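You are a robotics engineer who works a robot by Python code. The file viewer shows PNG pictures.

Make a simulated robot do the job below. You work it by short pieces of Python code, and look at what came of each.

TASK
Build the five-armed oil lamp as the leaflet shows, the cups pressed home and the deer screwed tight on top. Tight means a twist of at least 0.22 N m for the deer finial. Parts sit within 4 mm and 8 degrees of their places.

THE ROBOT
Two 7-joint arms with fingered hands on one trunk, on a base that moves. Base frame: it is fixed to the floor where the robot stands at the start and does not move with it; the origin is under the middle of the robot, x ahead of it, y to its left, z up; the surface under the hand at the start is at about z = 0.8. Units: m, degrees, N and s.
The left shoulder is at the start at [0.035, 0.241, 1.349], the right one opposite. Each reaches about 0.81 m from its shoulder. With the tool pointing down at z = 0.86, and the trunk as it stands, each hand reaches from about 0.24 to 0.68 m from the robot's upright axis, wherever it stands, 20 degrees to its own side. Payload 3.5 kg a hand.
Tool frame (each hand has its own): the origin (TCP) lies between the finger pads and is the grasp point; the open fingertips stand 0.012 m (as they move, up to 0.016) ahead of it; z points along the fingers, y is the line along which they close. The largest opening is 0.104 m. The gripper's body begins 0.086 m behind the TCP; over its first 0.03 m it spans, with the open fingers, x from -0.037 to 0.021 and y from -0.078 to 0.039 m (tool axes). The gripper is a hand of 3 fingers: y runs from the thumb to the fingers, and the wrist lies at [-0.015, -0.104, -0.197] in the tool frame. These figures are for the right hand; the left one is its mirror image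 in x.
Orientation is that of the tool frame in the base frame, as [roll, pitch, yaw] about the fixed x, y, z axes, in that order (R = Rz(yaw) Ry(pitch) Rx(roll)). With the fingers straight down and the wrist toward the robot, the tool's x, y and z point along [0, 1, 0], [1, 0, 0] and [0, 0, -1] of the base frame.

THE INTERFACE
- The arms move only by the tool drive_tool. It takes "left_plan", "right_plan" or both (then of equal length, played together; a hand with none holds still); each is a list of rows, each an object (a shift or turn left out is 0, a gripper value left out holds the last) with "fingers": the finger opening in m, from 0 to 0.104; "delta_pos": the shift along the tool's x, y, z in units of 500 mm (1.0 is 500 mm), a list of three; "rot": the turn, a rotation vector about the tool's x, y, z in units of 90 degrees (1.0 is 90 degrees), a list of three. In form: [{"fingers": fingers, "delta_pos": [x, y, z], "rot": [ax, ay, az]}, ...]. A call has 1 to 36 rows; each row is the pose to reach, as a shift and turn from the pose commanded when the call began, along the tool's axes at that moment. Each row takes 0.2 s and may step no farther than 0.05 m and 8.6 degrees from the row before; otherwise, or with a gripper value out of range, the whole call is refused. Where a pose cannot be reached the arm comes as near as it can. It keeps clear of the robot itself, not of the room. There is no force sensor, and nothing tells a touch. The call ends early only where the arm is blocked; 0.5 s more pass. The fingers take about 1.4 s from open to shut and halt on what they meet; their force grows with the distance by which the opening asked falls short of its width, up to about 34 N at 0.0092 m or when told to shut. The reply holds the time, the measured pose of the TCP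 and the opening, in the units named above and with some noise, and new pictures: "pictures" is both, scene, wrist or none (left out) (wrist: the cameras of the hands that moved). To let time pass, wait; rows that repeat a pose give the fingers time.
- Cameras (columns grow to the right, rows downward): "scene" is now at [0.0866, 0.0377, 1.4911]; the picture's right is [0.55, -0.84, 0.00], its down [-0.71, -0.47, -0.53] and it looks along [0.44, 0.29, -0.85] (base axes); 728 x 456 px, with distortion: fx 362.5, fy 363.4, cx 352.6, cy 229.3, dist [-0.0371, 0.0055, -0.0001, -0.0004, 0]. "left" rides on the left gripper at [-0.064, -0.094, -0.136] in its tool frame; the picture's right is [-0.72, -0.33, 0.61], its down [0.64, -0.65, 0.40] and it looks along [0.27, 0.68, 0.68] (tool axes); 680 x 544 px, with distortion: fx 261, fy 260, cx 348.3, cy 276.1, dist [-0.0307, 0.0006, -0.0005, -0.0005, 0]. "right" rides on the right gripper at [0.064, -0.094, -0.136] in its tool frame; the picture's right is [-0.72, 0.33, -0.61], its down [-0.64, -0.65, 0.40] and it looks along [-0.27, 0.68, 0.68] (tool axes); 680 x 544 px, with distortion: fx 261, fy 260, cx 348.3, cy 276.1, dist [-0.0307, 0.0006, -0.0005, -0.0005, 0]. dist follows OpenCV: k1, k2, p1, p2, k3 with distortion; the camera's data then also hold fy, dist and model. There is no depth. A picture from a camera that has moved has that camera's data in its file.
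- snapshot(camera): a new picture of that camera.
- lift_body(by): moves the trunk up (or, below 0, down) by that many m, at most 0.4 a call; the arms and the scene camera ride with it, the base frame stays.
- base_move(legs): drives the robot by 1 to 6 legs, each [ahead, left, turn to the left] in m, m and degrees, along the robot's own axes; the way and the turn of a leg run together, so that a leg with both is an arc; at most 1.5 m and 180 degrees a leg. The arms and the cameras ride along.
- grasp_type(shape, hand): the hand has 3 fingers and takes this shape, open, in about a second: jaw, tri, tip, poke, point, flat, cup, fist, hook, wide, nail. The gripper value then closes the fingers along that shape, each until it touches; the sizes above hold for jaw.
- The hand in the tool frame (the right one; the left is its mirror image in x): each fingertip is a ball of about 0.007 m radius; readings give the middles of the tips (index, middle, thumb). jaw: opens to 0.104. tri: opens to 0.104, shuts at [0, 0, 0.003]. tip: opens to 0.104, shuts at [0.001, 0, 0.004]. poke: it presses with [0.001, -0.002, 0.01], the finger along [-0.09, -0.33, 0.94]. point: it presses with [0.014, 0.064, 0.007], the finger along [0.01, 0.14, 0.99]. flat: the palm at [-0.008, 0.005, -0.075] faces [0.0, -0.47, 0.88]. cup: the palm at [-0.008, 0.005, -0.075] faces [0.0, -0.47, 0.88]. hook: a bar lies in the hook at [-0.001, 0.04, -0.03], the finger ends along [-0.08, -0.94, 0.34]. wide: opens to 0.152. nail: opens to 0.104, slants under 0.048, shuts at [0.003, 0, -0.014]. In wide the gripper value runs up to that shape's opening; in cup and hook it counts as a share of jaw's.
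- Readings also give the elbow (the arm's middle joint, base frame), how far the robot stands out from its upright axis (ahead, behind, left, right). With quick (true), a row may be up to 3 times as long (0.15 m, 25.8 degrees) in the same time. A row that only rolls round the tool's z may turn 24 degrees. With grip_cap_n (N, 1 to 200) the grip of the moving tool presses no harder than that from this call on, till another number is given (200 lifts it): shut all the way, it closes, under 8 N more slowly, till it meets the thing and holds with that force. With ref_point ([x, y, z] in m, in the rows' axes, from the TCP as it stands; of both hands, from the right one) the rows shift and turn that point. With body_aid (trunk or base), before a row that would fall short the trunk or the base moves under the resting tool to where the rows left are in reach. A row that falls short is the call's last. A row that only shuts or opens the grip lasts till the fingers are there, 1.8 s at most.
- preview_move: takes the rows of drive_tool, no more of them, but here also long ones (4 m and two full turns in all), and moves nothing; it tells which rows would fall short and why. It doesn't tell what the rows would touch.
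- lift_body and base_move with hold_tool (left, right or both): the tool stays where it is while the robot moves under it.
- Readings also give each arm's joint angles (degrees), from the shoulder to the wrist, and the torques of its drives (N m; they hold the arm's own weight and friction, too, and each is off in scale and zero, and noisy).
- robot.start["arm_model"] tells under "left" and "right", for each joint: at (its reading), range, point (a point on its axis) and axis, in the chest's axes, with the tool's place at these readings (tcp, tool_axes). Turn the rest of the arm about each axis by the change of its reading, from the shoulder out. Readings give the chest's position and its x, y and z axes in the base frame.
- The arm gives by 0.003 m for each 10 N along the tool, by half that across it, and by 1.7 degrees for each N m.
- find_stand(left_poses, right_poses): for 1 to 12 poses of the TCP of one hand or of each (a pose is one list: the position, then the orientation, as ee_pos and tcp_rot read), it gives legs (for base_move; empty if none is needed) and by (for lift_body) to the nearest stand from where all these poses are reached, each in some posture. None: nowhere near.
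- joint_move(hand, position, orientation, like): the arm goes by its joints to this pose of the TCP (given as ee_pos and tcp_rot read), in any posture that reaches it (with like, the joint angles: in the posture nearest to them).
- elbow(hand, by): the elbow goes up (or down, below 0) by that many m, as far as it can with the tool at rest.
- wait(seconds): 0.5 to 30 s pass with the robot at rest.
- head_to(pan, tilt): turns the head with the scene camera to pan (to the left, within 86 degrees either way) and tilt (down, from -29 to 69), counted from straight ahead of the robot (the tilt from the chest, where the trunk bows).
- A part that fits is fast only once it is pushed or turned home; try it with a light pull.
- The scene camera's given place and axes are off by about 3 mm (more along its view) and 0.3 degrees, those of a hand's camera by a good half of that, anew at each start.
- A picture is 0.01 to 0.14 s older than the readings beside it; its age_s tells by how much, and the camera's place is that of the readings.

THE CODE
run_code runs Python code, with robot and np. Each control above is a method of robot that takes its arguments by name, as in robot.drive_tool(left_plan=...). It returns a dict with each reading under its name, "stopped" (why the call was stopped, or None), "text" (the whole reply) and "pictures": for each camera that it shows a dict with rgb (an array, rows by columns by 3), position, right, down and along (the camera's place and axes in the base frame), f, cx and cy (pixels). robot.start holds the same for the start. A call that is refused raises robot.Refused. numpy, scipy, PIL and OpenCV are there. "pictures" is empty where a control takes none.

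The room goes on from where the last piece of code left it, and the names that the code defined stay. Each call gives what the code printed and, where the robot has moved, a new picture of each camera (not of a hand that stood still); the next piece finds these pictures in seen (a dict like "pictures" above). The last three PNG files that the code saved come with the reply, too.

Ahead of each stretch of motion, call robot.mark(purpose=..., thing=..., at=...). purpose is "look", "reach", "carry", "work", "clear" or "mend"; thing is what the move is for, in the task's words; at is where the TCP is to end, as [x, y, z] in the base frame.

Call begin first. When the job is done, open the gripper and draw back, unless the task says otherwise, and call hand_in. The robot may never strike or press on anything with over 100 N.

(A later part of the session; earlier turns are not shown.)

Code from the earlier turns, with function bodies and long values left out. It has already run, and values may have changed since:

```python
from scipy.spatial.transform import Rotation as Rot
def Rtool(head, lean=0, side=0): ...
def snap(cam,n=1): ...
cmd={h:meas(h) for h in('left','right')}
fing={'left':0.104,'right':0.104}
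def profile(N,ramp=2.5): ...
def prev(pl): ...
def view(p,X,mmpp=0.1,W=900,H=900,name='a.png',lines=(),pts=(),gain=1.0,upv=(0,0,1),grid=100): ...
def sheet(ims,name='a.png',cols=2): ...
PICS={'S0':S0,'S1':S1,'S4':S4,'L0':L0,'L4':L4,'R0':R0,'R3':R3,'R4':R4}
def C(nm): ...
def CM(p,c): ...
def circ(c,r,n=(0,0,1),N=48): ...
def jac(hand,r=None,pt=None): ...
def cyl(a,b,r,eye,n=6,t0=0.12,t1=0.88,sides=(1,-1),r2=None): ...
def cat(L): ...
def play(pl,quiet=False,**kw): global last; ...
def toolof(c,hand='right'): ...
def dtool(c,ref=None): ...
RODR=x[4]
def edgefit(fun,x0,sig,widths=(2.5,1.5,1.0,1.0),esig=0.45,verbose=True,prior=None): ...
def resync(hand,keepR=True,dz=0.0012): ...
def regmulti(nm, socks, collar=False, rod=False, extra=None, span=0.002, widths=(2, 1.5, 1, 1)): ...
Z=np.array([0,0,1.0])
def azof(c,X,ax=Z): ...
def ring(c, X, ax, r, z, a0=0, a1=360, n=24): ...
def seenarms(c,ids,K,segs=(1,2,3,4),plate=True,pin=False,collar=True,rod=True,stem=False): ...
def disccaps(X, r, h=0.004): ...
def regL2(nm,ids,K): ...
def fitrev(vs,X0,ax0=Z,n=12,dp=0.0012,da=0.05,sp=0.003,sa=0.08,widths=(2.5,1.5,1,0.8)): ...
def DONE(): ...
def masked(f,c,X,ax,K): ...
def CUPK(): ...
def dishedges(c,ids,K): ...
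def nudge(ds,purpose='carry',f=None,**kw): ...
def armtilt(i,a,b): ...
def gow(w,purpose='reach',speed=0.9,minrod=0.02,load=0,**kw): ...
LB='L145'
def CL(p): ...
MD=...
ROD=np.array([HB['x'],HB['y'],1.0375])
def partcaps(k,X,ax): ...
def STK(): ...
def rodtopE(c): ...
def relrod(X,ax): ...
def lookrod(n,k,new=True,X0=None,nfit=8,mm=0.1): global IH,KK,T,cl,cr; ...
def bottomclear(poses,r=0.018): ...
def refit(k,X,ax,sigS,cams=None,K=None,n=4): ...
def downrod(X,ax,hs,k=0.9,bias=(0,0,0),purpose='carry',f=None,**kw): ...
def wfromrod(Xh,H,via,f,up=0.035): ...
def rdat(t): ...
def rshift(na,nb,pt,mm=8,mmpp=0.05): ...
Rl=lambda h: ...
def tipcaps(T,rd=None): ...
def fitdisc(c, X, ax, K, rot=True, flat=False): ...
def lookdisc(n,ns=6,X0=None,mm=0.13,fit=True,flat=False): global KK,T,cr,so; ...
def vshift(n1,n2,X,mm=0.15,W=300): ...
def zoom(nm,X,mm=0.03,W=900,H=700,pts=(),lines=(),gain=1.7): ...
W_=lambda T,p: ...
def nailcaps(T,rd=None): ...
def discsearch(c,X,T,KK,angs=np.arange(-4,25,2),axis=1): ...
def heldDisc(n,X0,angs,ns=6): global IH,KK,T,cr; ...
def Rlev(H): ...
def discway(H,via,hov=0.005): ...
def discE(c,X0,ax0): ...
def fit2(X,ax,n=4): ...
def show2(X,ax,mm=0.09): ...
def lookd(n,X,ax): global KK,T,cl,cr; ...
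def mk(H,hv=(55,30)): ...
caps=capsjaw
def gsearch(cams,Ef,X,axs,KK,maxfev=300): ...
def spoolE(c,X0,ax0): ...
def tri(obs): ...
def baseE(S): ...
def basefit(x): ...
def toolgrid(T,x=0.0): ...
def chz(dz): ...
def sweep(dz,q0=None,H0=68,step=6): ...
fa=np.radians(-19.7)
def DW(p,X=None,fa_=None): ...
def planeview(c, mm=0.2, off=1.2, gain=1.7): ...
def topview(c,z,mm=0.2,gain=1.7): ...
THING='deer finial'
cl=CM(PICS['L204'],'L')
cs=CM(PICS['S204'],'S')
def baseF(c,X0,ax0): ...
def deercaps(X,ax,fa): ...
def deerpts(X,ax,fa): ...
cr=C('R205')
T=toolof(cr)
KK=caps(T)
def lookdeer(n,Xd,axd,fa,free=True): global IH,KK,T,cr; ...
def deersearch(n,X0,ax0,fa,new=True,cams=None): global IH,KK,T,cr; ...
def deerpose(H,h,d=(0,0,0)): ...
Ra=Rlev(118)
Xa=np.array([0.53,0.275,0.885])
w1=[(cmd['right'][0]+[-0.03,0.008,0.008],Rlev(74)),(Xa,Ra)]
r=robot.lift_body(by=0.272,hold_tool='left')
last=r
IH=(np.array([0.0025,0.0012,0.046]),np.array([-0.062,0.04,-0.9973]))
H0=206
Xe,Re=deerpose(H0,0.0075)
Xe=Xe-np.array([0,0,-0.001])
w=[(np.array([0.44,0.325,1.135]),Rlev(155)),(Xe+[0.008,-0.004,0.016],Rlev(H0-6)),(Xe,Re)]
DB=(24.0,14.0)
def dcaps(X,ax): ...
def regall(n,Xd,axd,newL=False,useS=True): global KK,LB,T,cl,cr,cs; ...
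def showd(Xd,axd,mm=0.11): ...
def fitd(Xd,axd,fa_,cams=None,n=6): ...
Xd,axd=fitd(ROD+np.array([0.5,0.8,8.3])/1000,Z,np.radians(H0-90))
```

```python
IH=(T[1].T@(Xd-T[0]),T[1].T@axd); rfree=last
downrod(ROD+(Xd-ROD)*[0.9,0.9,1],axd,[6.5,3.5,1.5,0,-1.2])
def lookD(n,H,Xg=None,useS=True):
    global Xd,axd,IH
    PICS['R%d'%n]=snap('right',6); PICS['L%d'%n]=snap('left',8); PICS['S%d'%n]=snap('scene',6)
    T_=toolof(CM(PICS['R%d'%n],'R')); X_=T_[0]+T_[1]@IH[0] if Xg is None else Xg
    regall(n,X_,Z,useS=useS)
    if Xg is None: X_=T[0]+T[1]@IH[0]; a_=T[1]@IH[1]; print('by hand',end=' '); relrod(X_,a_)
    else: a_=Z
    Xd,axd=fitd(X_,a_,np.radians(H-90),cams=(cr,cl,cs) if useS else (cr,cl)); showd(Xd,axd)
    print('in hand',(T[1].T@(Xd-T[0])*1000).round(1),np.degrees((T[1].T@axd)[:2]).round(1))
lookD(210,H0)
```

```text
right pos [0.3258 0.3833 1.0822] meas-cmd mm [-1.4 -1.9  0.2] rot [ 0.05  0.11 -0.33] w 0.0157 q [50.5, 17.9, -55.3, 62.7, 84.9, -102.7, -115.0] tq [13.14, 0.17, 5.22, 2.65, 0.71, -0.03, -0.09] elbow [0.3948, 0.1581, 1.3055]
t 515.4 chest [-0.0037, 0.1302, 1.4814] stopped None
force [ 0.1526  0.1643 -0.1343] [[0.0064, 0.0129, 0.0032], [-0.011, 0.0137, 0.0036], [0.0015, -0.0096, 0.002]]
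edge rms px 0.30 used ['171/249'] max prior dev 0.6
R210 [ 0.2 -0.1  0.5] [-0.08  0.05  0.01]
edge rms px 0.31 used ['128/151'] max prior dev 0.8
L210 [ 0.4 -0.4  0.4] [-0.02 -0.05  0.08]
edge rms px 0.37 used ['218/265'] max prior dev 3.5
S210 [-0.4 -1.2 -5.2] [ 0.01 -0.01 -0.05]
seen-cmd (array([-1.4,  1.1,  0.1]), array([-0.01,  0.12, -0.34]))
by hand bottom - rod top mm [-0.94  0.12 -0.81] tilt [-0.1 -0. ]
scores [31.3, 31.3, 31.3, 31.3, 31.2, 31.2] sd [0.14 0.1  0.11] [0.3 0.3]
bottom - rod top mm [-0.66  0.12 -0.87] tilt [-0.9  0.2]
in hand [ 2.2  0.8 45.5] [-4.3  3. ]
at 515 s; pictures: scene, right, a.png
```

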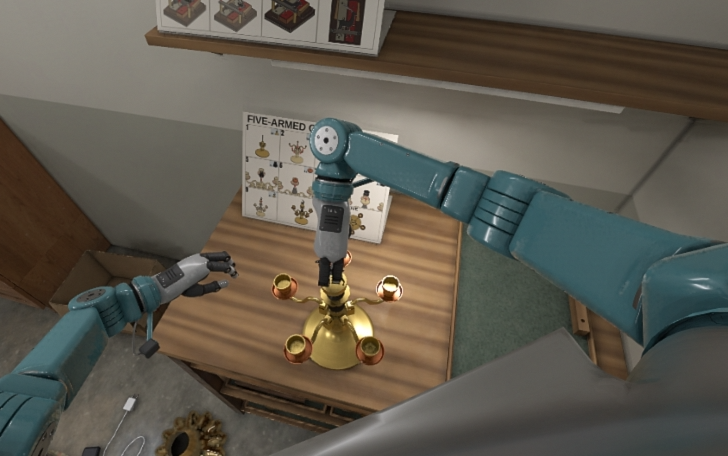

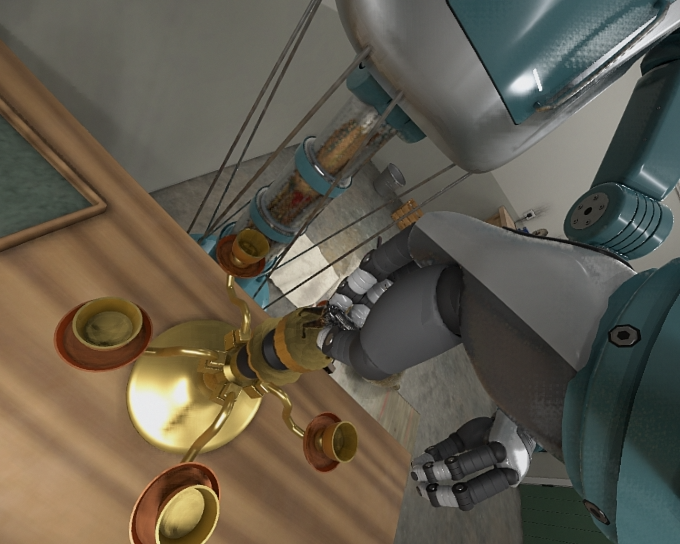

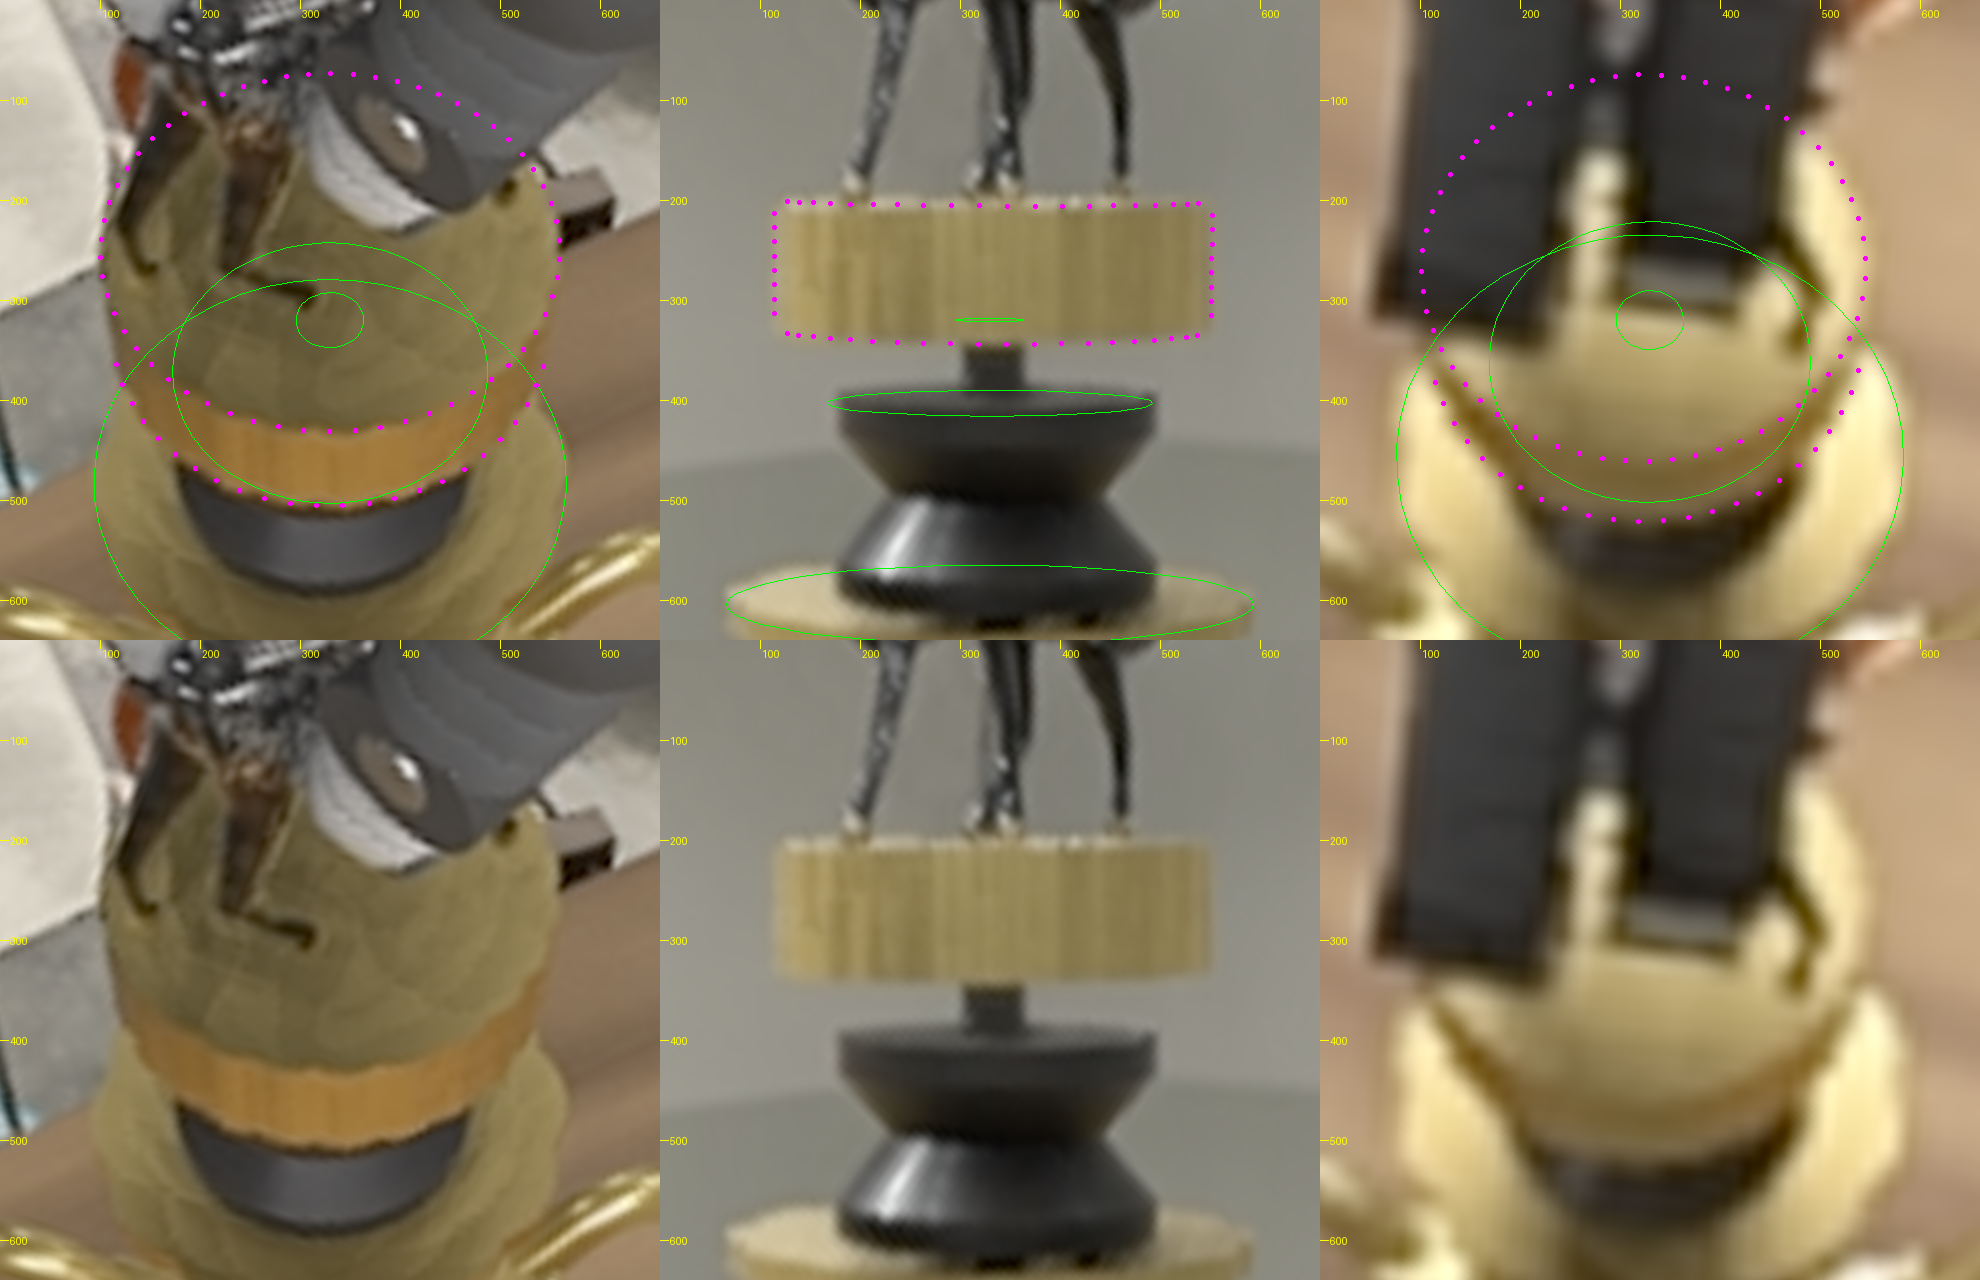

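```python
rfree=last
nudge([(0.3,0,-1.3),(0.45,-0.05,-2.8),(0.45,-0.05,-3.8)],'carry')
lookD(211,H0)
```

```text
right pos [0.3259 0.382  1.08  ] meas-cmd mm [-1.8 -3.2  1.8] rot [-0.17  0.33 -0.31] w 0.0158 q [50.4, 17.7, -55.4, 62.0, 84.7, -102.4, -115.5] tq [13.12, -0.62, 4.81, 2.49, 0.56, 0.67, -0.2] elbow [0.3953, 0.1583, 1.3048]
t 516.3 chest [-0.0038, 0.1298, 1.4815] stopped None
force [ 0.5962 -2.5334  3.0138] vs free [ 0.5962 -2.5334  3.0138] [[0.0064, 0.0129, 0.0032], [-0.0093, 0.0135, 0.0034], [0.0015, -0.0096, 0.002]]
edge rms px 0.32 used ['180/250'] max prior dev 0.7
R211 [0.5 1.1 0.7] [-0.07  0.06  0.03]
edge rms px 0.30 used ['130/151'] max prior dev 0.9
L211 [ 0.5 -0.6  0.4] [-0.02 -0.03  0.06]
edge rms px 0.37 used ['215/264'] max prior dev 3.1
S211 [-0.2 -1.1 -4.6] [-0.01 -0.03 -0.09]
seen-cmd (array([-1.1,  1. ,  0.9]), array([-0.08,  0.3 , -0.31]))
by hand bottom - rod top mm [-0.35  0.   -3.8 ] tilt [0.1 0. ]
scores [31.8, 31.7, 31.7, 31.7, 31.7, 31.7] sd [0.14 0.1  0.11] [0.3 0.3]
bottom - rod top mm [-0.07 -0.03 -3.54] tilt [-0.1  0.1]
in hand [ 2.2  0.8 45.2] [-3.8  2.6]
at 516 s; pictures: scene, a.png
```

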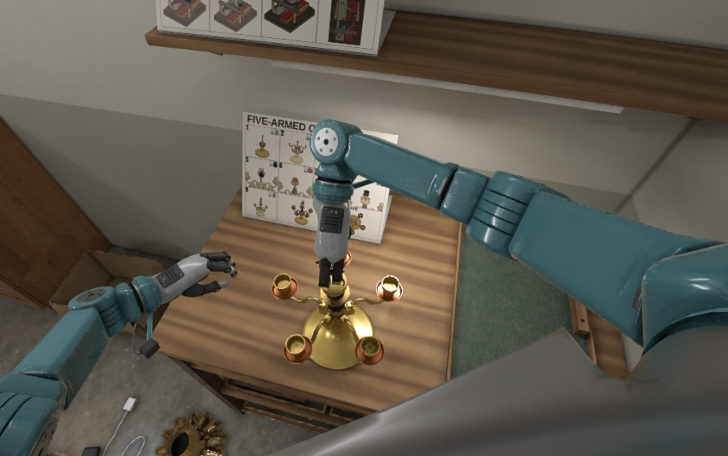

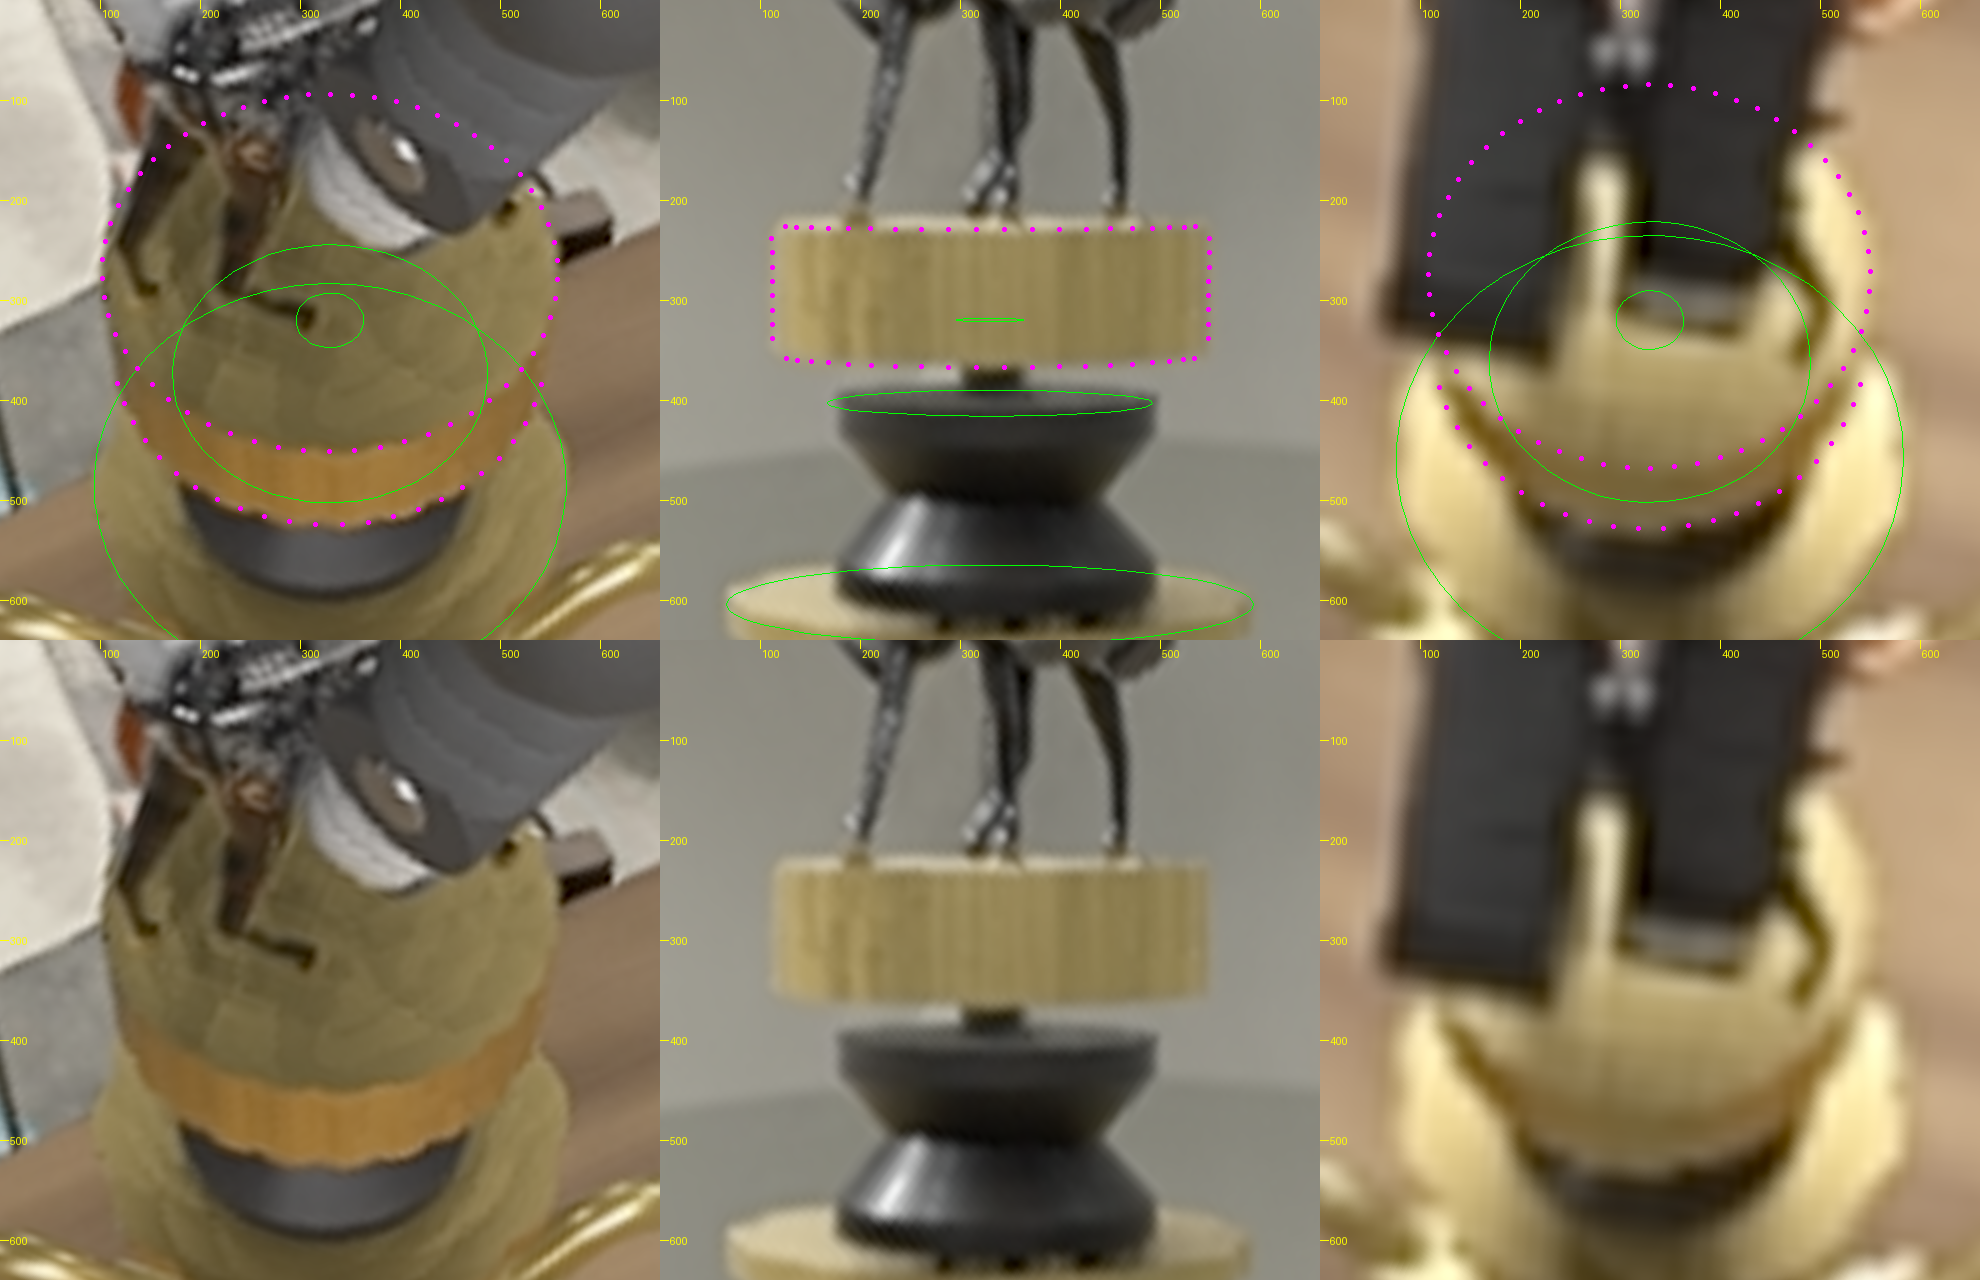

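```python
IH=(T[1].T@(Xd-T[0]),T[1].T@axd)
AX=ROD[:2]-np.array([-0.0009,0.0011])   # the rod's axis in commanded coordinates
def turnrows(dH,dz,f=None,ramp=2.5,step=8.3,shift=(0,0)):
    X0,R0=cmd['right']; N=1
    while np.diff(np.r_[0,profile(N,ramp)]).max()*abs(dH)>step: N+=1
    out=[]
    for s in profile(N,ramp):
        Q=Rot.from_euler('z',dH*s,degrees=True).as_matrix(); a=np.r_[AX,0]
        out.append((a+Q@(X0-a)+np.r_[np.array(shift)*s/1000,dz*s/1000],Q@R0,fing['right'] if f is None else (f(s) if callable(f) else f)))
    return out
def wrench(r0,r1=None):
    r1=r1 or last; d=np.array(r1['right_joint torques'])-np.array(r0['right_joint torques']); J=jac('right',r1,np.r_[ROD[:2],1.07]).T
    w=1/np.array([0.7,0.7,0.4,0.4,0.08,0.08,0.05]); return np.linalg.lstsq(J*w[:,None],-d*w,rcond=None)[0]
def turn(dH,dz,**kw):
    pl={'right':turnrows(dH,dz,**kw)}; r=prev(pl); assert 'every row' in r['text']
    robot.mark(purpose='work',thing=THING,at=pl['right'][-1][0].tolist()); play(pl)
    print(last['right_fingertips'])
def head(R): return np.degrees(np.arctan2(R[1,1],R[0,1]))%360
print(cmd['right'][0][:2]-AX)
turn(-50,-0.4); print(head(cmd['right'][1]))
lookD(212,H0-50)
```

```text
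[0.003  0.0007]
9 rows; every row is in reach
right fingertips at the last pose, as now bent (base frame): [[0.312, 0.381, 1.075], [0.317, 0.396, 1.076], [0.335, 0.376, 1.077]]
right pos [0.3253 0.3816 1.0793] meas-cmd mm [-1.8 -1.1  1.5] rot [-0.2   0.06  0.07] w 0.0158 q [33.2, 30.8, -42.8, 89.3, 78.4, -77.0, -69.6] tq [10.38, 4.2, 5.99, 3.01, 0.27, 0.32, -0.03] elbow [0.4083, 0.0599, 1.2652]
t 518.3 chest [-0.0041, 0.1304, 1.4814] stopped None
[[0.0064, 0.0129, 0.0032], [-0.0093, 0.0135, 0.0034], [0.0015, -0.0096, 0.002]]
156.0731528761016
edge rms px 0.32 used ['179/272'] max prior dev 1.8
R212 [ 0.7  0.8 -0.7] [-0.    0.21  0.05]
edge rms px 0.30 used ['131/151'] max prior dev 0.7
L212 [ 0.4 -0.5  0.2] [-0.03 -0.05  0.05]
edge rms px 0.37 used ['212/257'] max prior dev 3.2
S212 [-0.3 -1.3 -4.8] [-0.01 -0.03 -0.09]
seen-cmd (array([-1.3,  0.7,  1.5]), array([0.04, 0.18, 0.12]))
by hand bottom - rod top mm [-0.23 -0.65 -3.39] tilt [-0.1  0.3]
scores [34.2, 34.2, 34.2, 34.1, 34.1, 34.1] sd [0.12 0.14 0.12] [0.3 0.3]
bottom - rod top mm [-0.17  0.09 -3.68] tilt [-0.3 -0.3]
in hand [ 1.6  1.1 45.5] [-3.2  2.6]
at 518 s; pictures: scene, right, a.png
```

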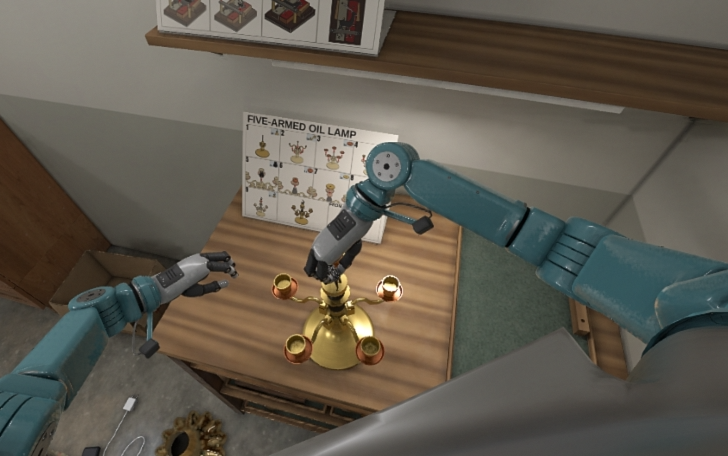

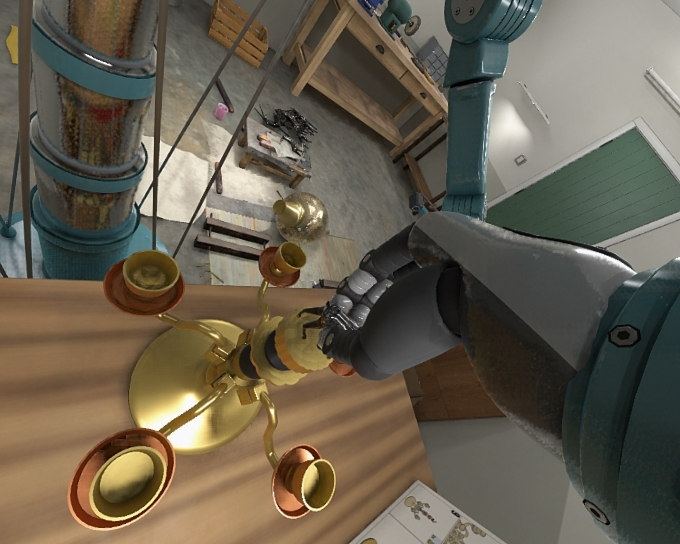

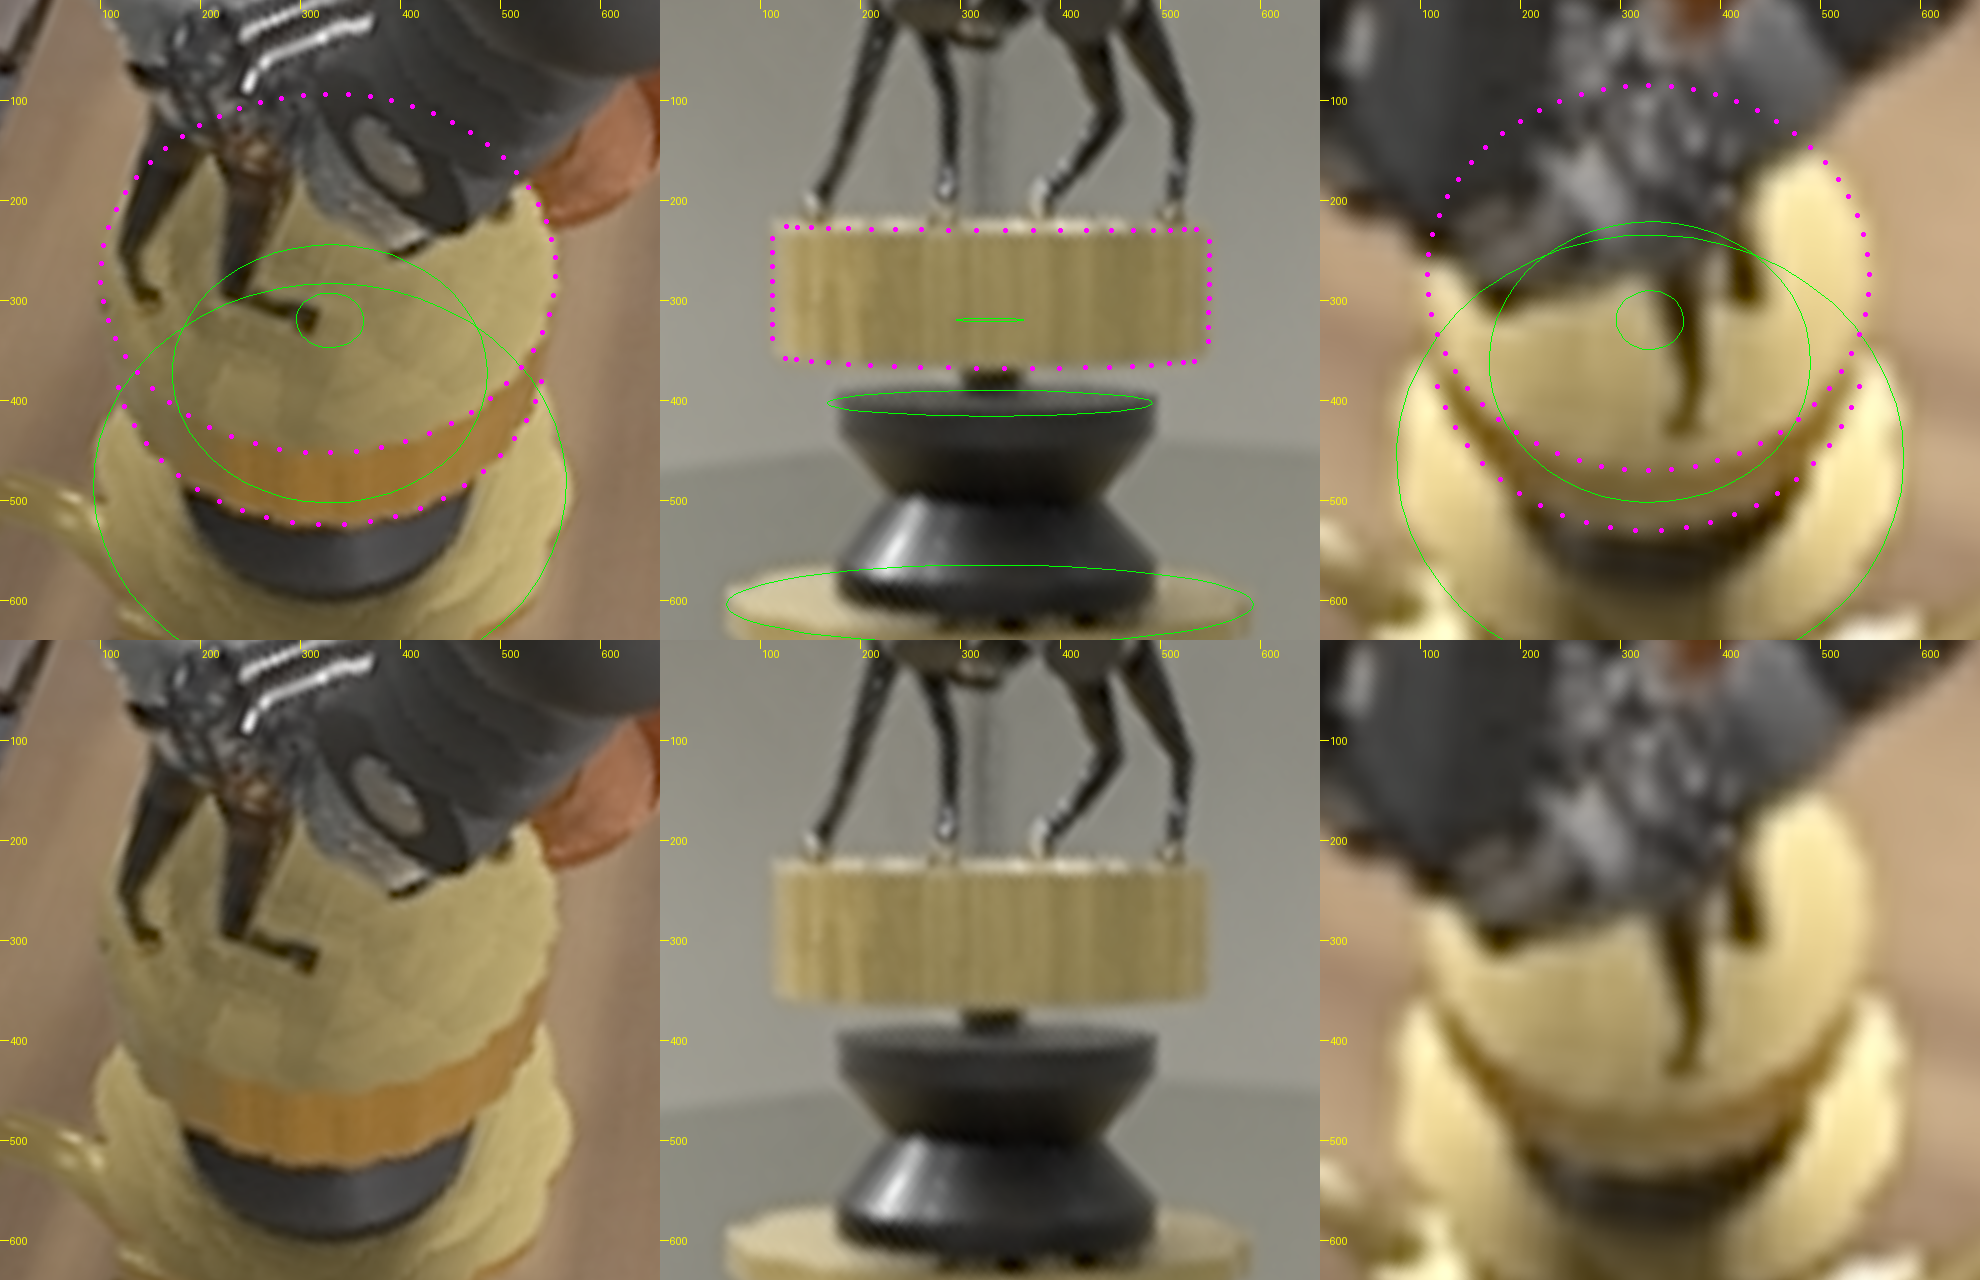

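```python
turn(-134,0.3,shift=(0.3,0.2)); Hc=head(cmd['right'][1]); print(Hc)
lookD(213,Hc)
```

```text
19 rows; every row is in reach
right fingertips at the last pose, as now bent (base frame): [[0.331, 0.393, 1.075], [0.338, 0.379, 1.076], [0.311, 0.38, 1.077]]
right pos [0.322  0.3834 1.0788] meas-cmd mm [-0.  -0.9  0.7] rot [ 0.12 -0.03 -0.33] w 0.0158 q [11.9, 3.3, -39.9, 106.6, -29.2, -101.9, 62.6] tq [7.05, -3.47, 1.14, 4.7, -0.29, 0.14, -0.05] elbow [0.246, 0.0705, 1.1885]
t 522.4 chest [-0.0042, 0.1303, 1.4815] stopped None
[[0.0064, 0.0129, 0.0032], [-0.0093, 0.0135, 0.0034], [0.0013, -0.0094, 0.001]]
22.07315287610159
edge rms px 0.28 used ['215/273'] max prior dev 1.9
R213 [-2.  -1.7 -0.5] [-0.14  0.05 -0.23]
edge rms px 0.30 used ['129/151'] max prior dev 1.0
L213 [ 0.4 -0.5  0.7] [-0.07 -0.04  0.06]
edge rms px 0.30 used ['101/197'] max prior dev 2.6
S213 [-0.5 -0.6 -3.9] [ 0.03 -0.07 -0.13]
seen-cmd (array([-0.5,  0.7, -0.5]), array([-0.17, -0.11, -0.27]))
by hand bottom - rod top mm [ 0.39 -0.36 -5.1 ] tilt [0.3 0.1]
scores [27.6, 27.6, 27.6, 27.6, 27.5, 27.5] sd [0.1  0.09 0.18] [0.5 0.3]
bottom - rod top mm [ 0.35  0.03 -4.12] tilt [-0.2  0.4]
in hand [ 2.5  1.  44.2] [-3.3  2.2]
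at 522 s; pictures: scene, right, a.png
```

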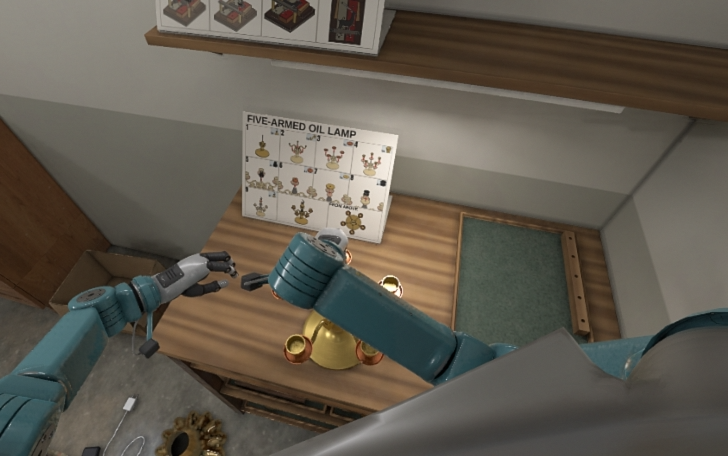

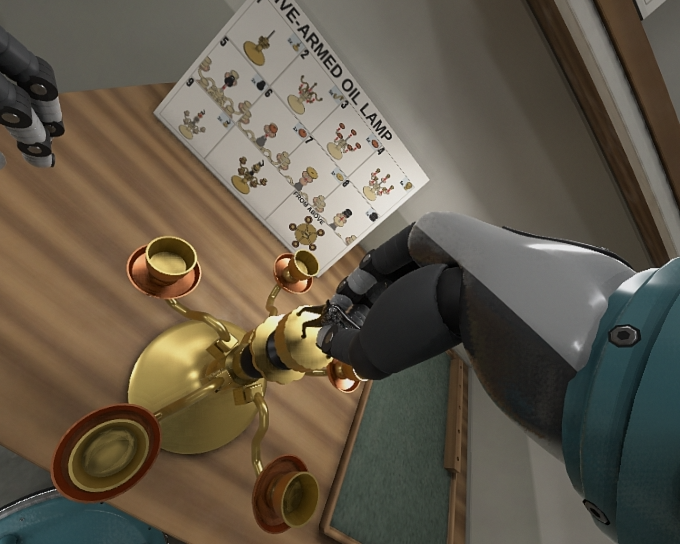

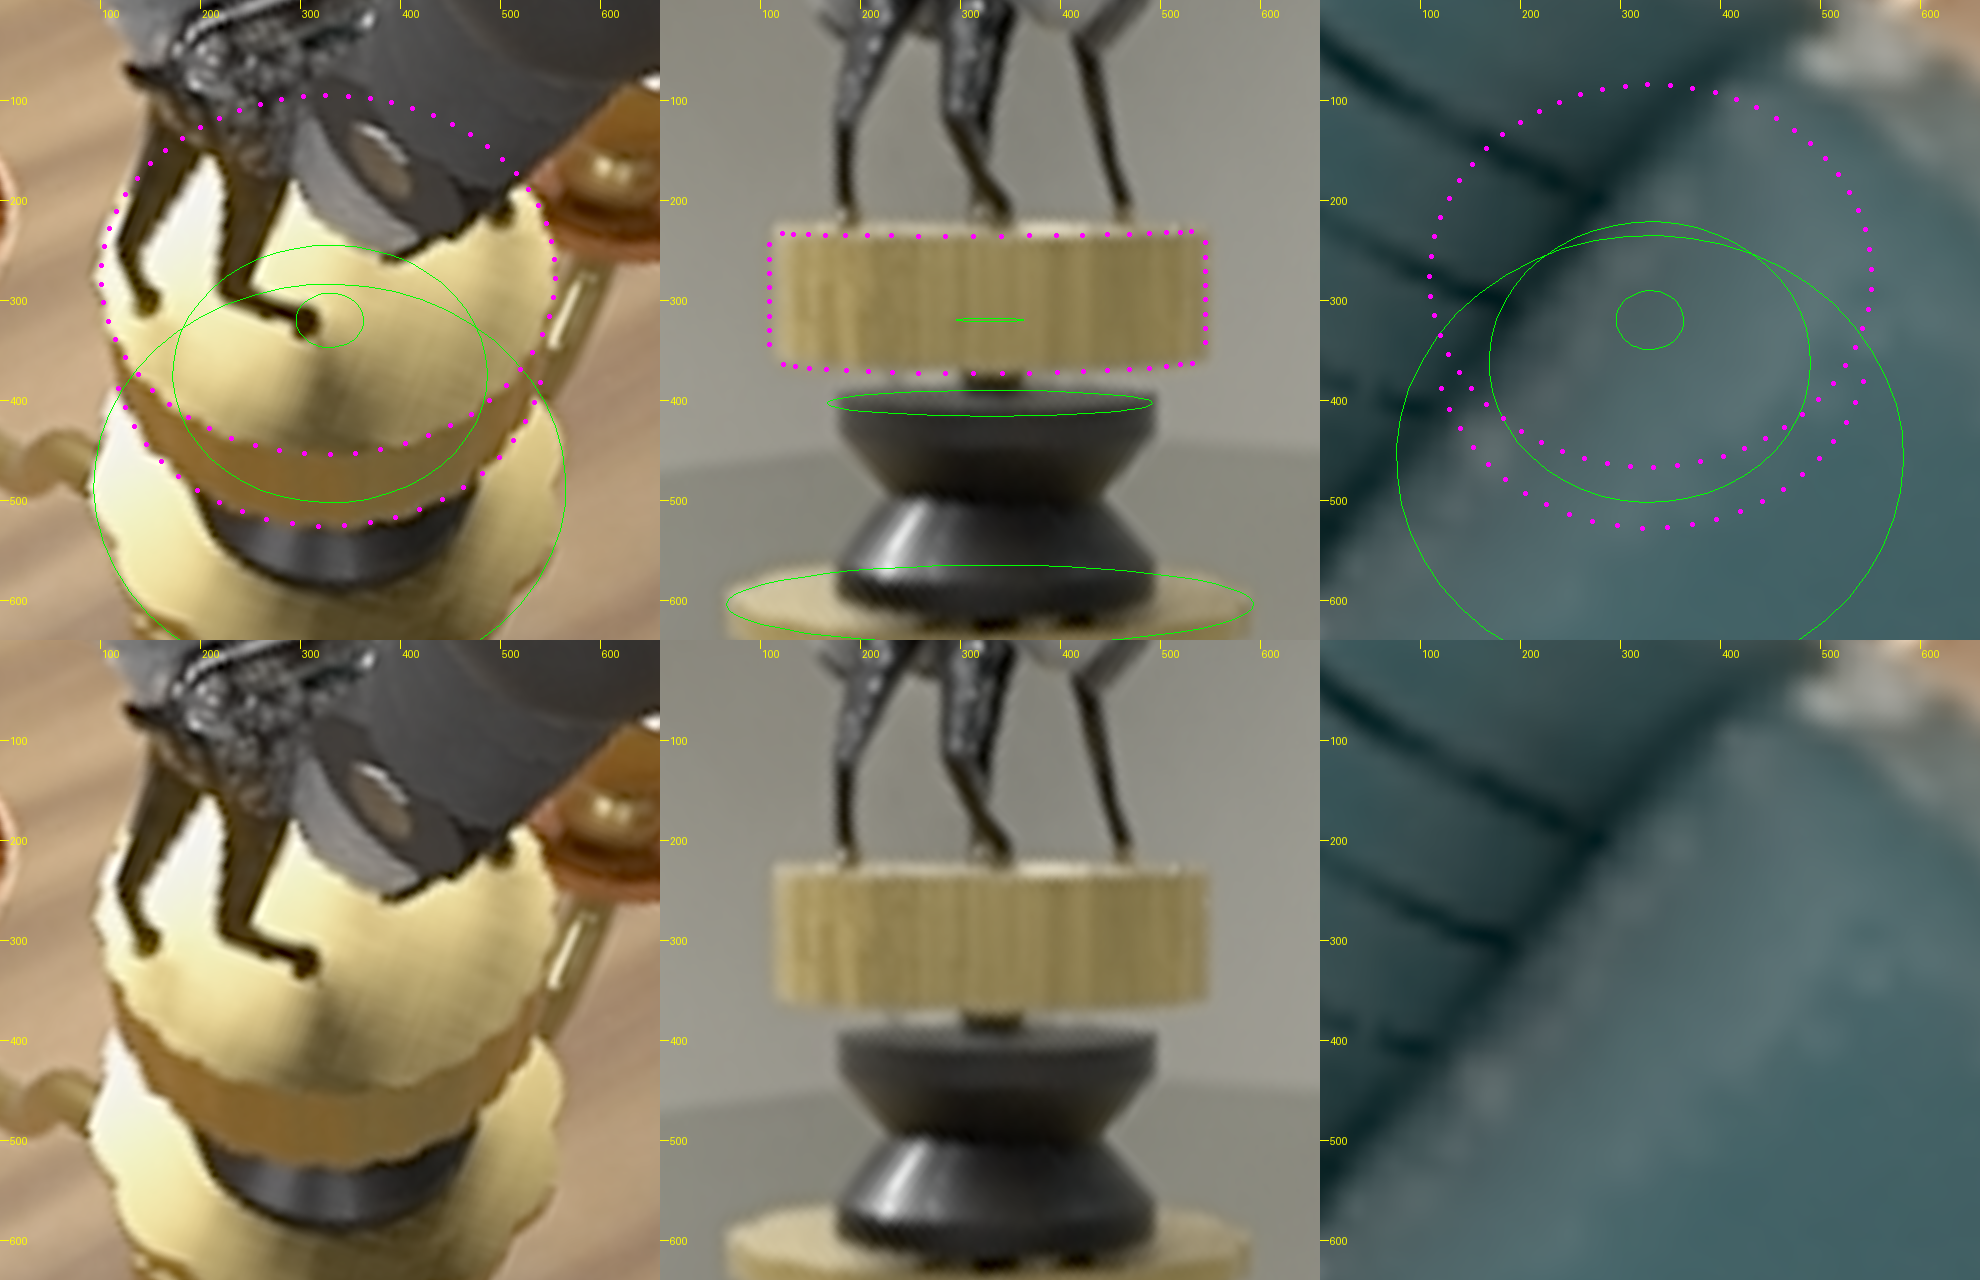

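```python
def gapfit(nm,h0,show=False):
    c=CL(PICS[nm]); S=MD['spool']; az=azof(c,ROD,Z); e1=np.cross(Z,az)
    def sides(X,r,z0,z1,n=8):
        zs=np.linspace(z0,z1,n)/1000; d=np.linalg.norm((c['position']-X)[:2]); a=r/1000/d; return (np.concatenate([X+Z*zs[:,None]+r/1000*(s*e1*np.sqrt(1-a*a)+az*a) for s in (1,-1)]),np.tile(Z,(2*n,1)))
    def Eb(x):
        X=ROD+e1*x[0]+[0,0,x[1]]; return [(c,*cat([sides(X,DB[0],2,12),ring(c,X,Z,DB[0],0,-70,-35,10),ring(c,X,Z,DB[0],0,35,70,10),ring(c,X,Z,DB[0],0,-30,30,16),ring(c,X,Z,DB[0],DB[1],-60,60,24)]))]
    xb,_=edgefit(Eb,np.array([0,h0/1000]),[0.002,0.002],widths=(2,1.5,1,0.8),verbose=False)
    def Es(x):
        X=ROD+e1*x[0]+[0,0,x[1]]; L=[]
        for s in (1,-1):
            for z0,z1,r0,r1 in ((-3.5,-10,17.3,12.3),(-18.5,-12,17.3,12.3)):
                t=np.linspace(0,1,8)[:,None]; A=X+Z*z0/1000+s*e1*r0/1000; B=X+Z*z1/1000+s*e1*r1/1000; L.append((A+t*(B-A),np.tile((B-A)/np.linalg.norm(B-A),(8,1))))
        return [(c,*cat(L))]
    xs,_=edgefit(Es,np.array([0,-0.0087]),[0.002,0.002],widths=(2,1.5,1,0.8),verbose=False)
    print(nm,'base side %.2f h %.2f | spool side %.2f top %.2f | gap %.2f'%(*(xb*1000),*(xs*1000),(xb[1]-xs[1])*1000))
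    if show: view(c,ROD+[0,0,-0.008],0.06,1000,700,'a.png',gain=1.4,pts=list(Eb(xb)[0][1])+list(Es(xs)[0][1]))
    return (xb[1]-xs[1])*1000,xb[1]*1000
for nm,h in (('L211',-3.5),('L212',-3.7)): gapfit(nm,h)
gapfit('L213',-4.1,True)
```

```text
L211 base side -0.38 h -3.51 | spool side 0.43 top -8.30 | gap 4.79
L212 base side -0.38 h -3.64 | spool side 0.53 top -8.24 | gap 4.60
L213 base side 0.30 h -3.82 | spool side 0.91 top -8.01 | gap 4.19
at 522 s; pictures: a.png
```

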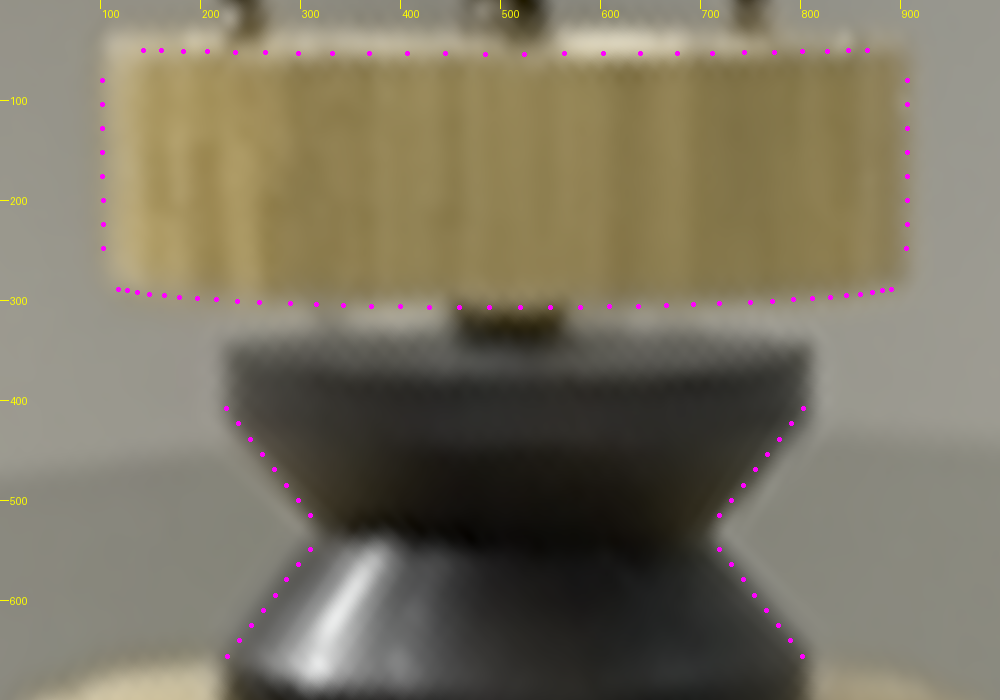

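```python
AX=ROD[:2]-np.array([-0.0008,0.0009])
def gp(H,h):
    R=Rtool(H); zo=np.interp(H,[22,206],[-0.0009,0.0002]); return np.r_[AX,ROD[2]+h/1000+0.0472-zo]-R@np.array([-0.0004,0.0021,0]),R
def backrows(H1,h,step,fo=0.068):
    X0,R0=cmd['right']; Ha=head(R0); Ha=Ha-360 if Ha>300 else Ha; dH=H1-Ha; N=1
    while np.diff(np.r_[0,profile(N,3)]).max()*abs(dH)>step: N+=1
    Xa,Ra=gp(Ha,h); tilt=Rot.from_matrix(Ra.T@R0).as_rotvec(); dX=Ra.T@(X0-Xa)
    rows=[(X0,R0,0.034),(X0,R0,0.052)]
    for s in profile(N,3):
        H=Ha+dH*s; X,R=gp(H,h); k=max(0,1-dH*s/60); left=dH*(1-s)
        rows.append((X+R@dX*k,R@Rot.from_rotvec(tilt*k).as_matrix(),float(np.interp(left,[0,22,50],[0.028,0.05,fo]))))
    return rows
rows=backrows(202,-4.1,8.2); print(len(rows)); pl={'right':rows}; r=prev(pl); assert 'every row' in r['text']
robot.mark(purpose='reach',thing=THING,at=rows[-1][0].tolist()); play(pl,grip_cap_n=12); rfree=last; print(last['right_fingertips'])
PICS['R214']=snap('right',4); PICS['L214']=snap('left',8); gapfit('L214',-4.1); cr=C('R214'); T=toolof(cr)
sheet([view(cr,ROD+[0,0,0.035],0.15,800,800,None,gain=1.6,pts=deerpts(ROD+[0,0,-0.004],Z,np.radians(-68)))['im'],view(CL(PICS['L214']),ROD+[0,0,0.04],0.17,800,800,None,gain=1.5,pts=deerpts(ROD+[0,0,-0.004],Z,np.radians(-68)))['im']],'a.png',2)
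```

```text
27
27 rows; every row is in reach
right fingertips at the last pose, as now bent (base frame): [[0.316, 0.373, 1.078], [0.309, 0.388, 1.078], [0.336, 0.386, 1.08]]
right pos [0.325  0.3829 1.0812] meas-cmd mm [-1.7 -2.2  0.8] rot [ 0.2  -0.24 -0.2 ] w 0.0283 q [52.4, 19.2, -60.5, 64.9, 86.6, -99.0, -108.1] tq [12.62, 0.88, 5.26, 2.49, 0.56, 0.08, -0.04] elbow [0.4009, 0.1581, 1.3089]
t 529.5 chest [-0.0048, 0.1291, 1.4826] stopped None
[[0.0056, 0.0194, 0.0032], [-0.0107, 0.0211, 0.0033], [0.0006, -0.0205, 0.0031]]
L214 base side -0.42 h -4.02 | spool side 0.60 top -8.15 | gap 4.13
at 530 s; pictures: scene, right, a.png
```

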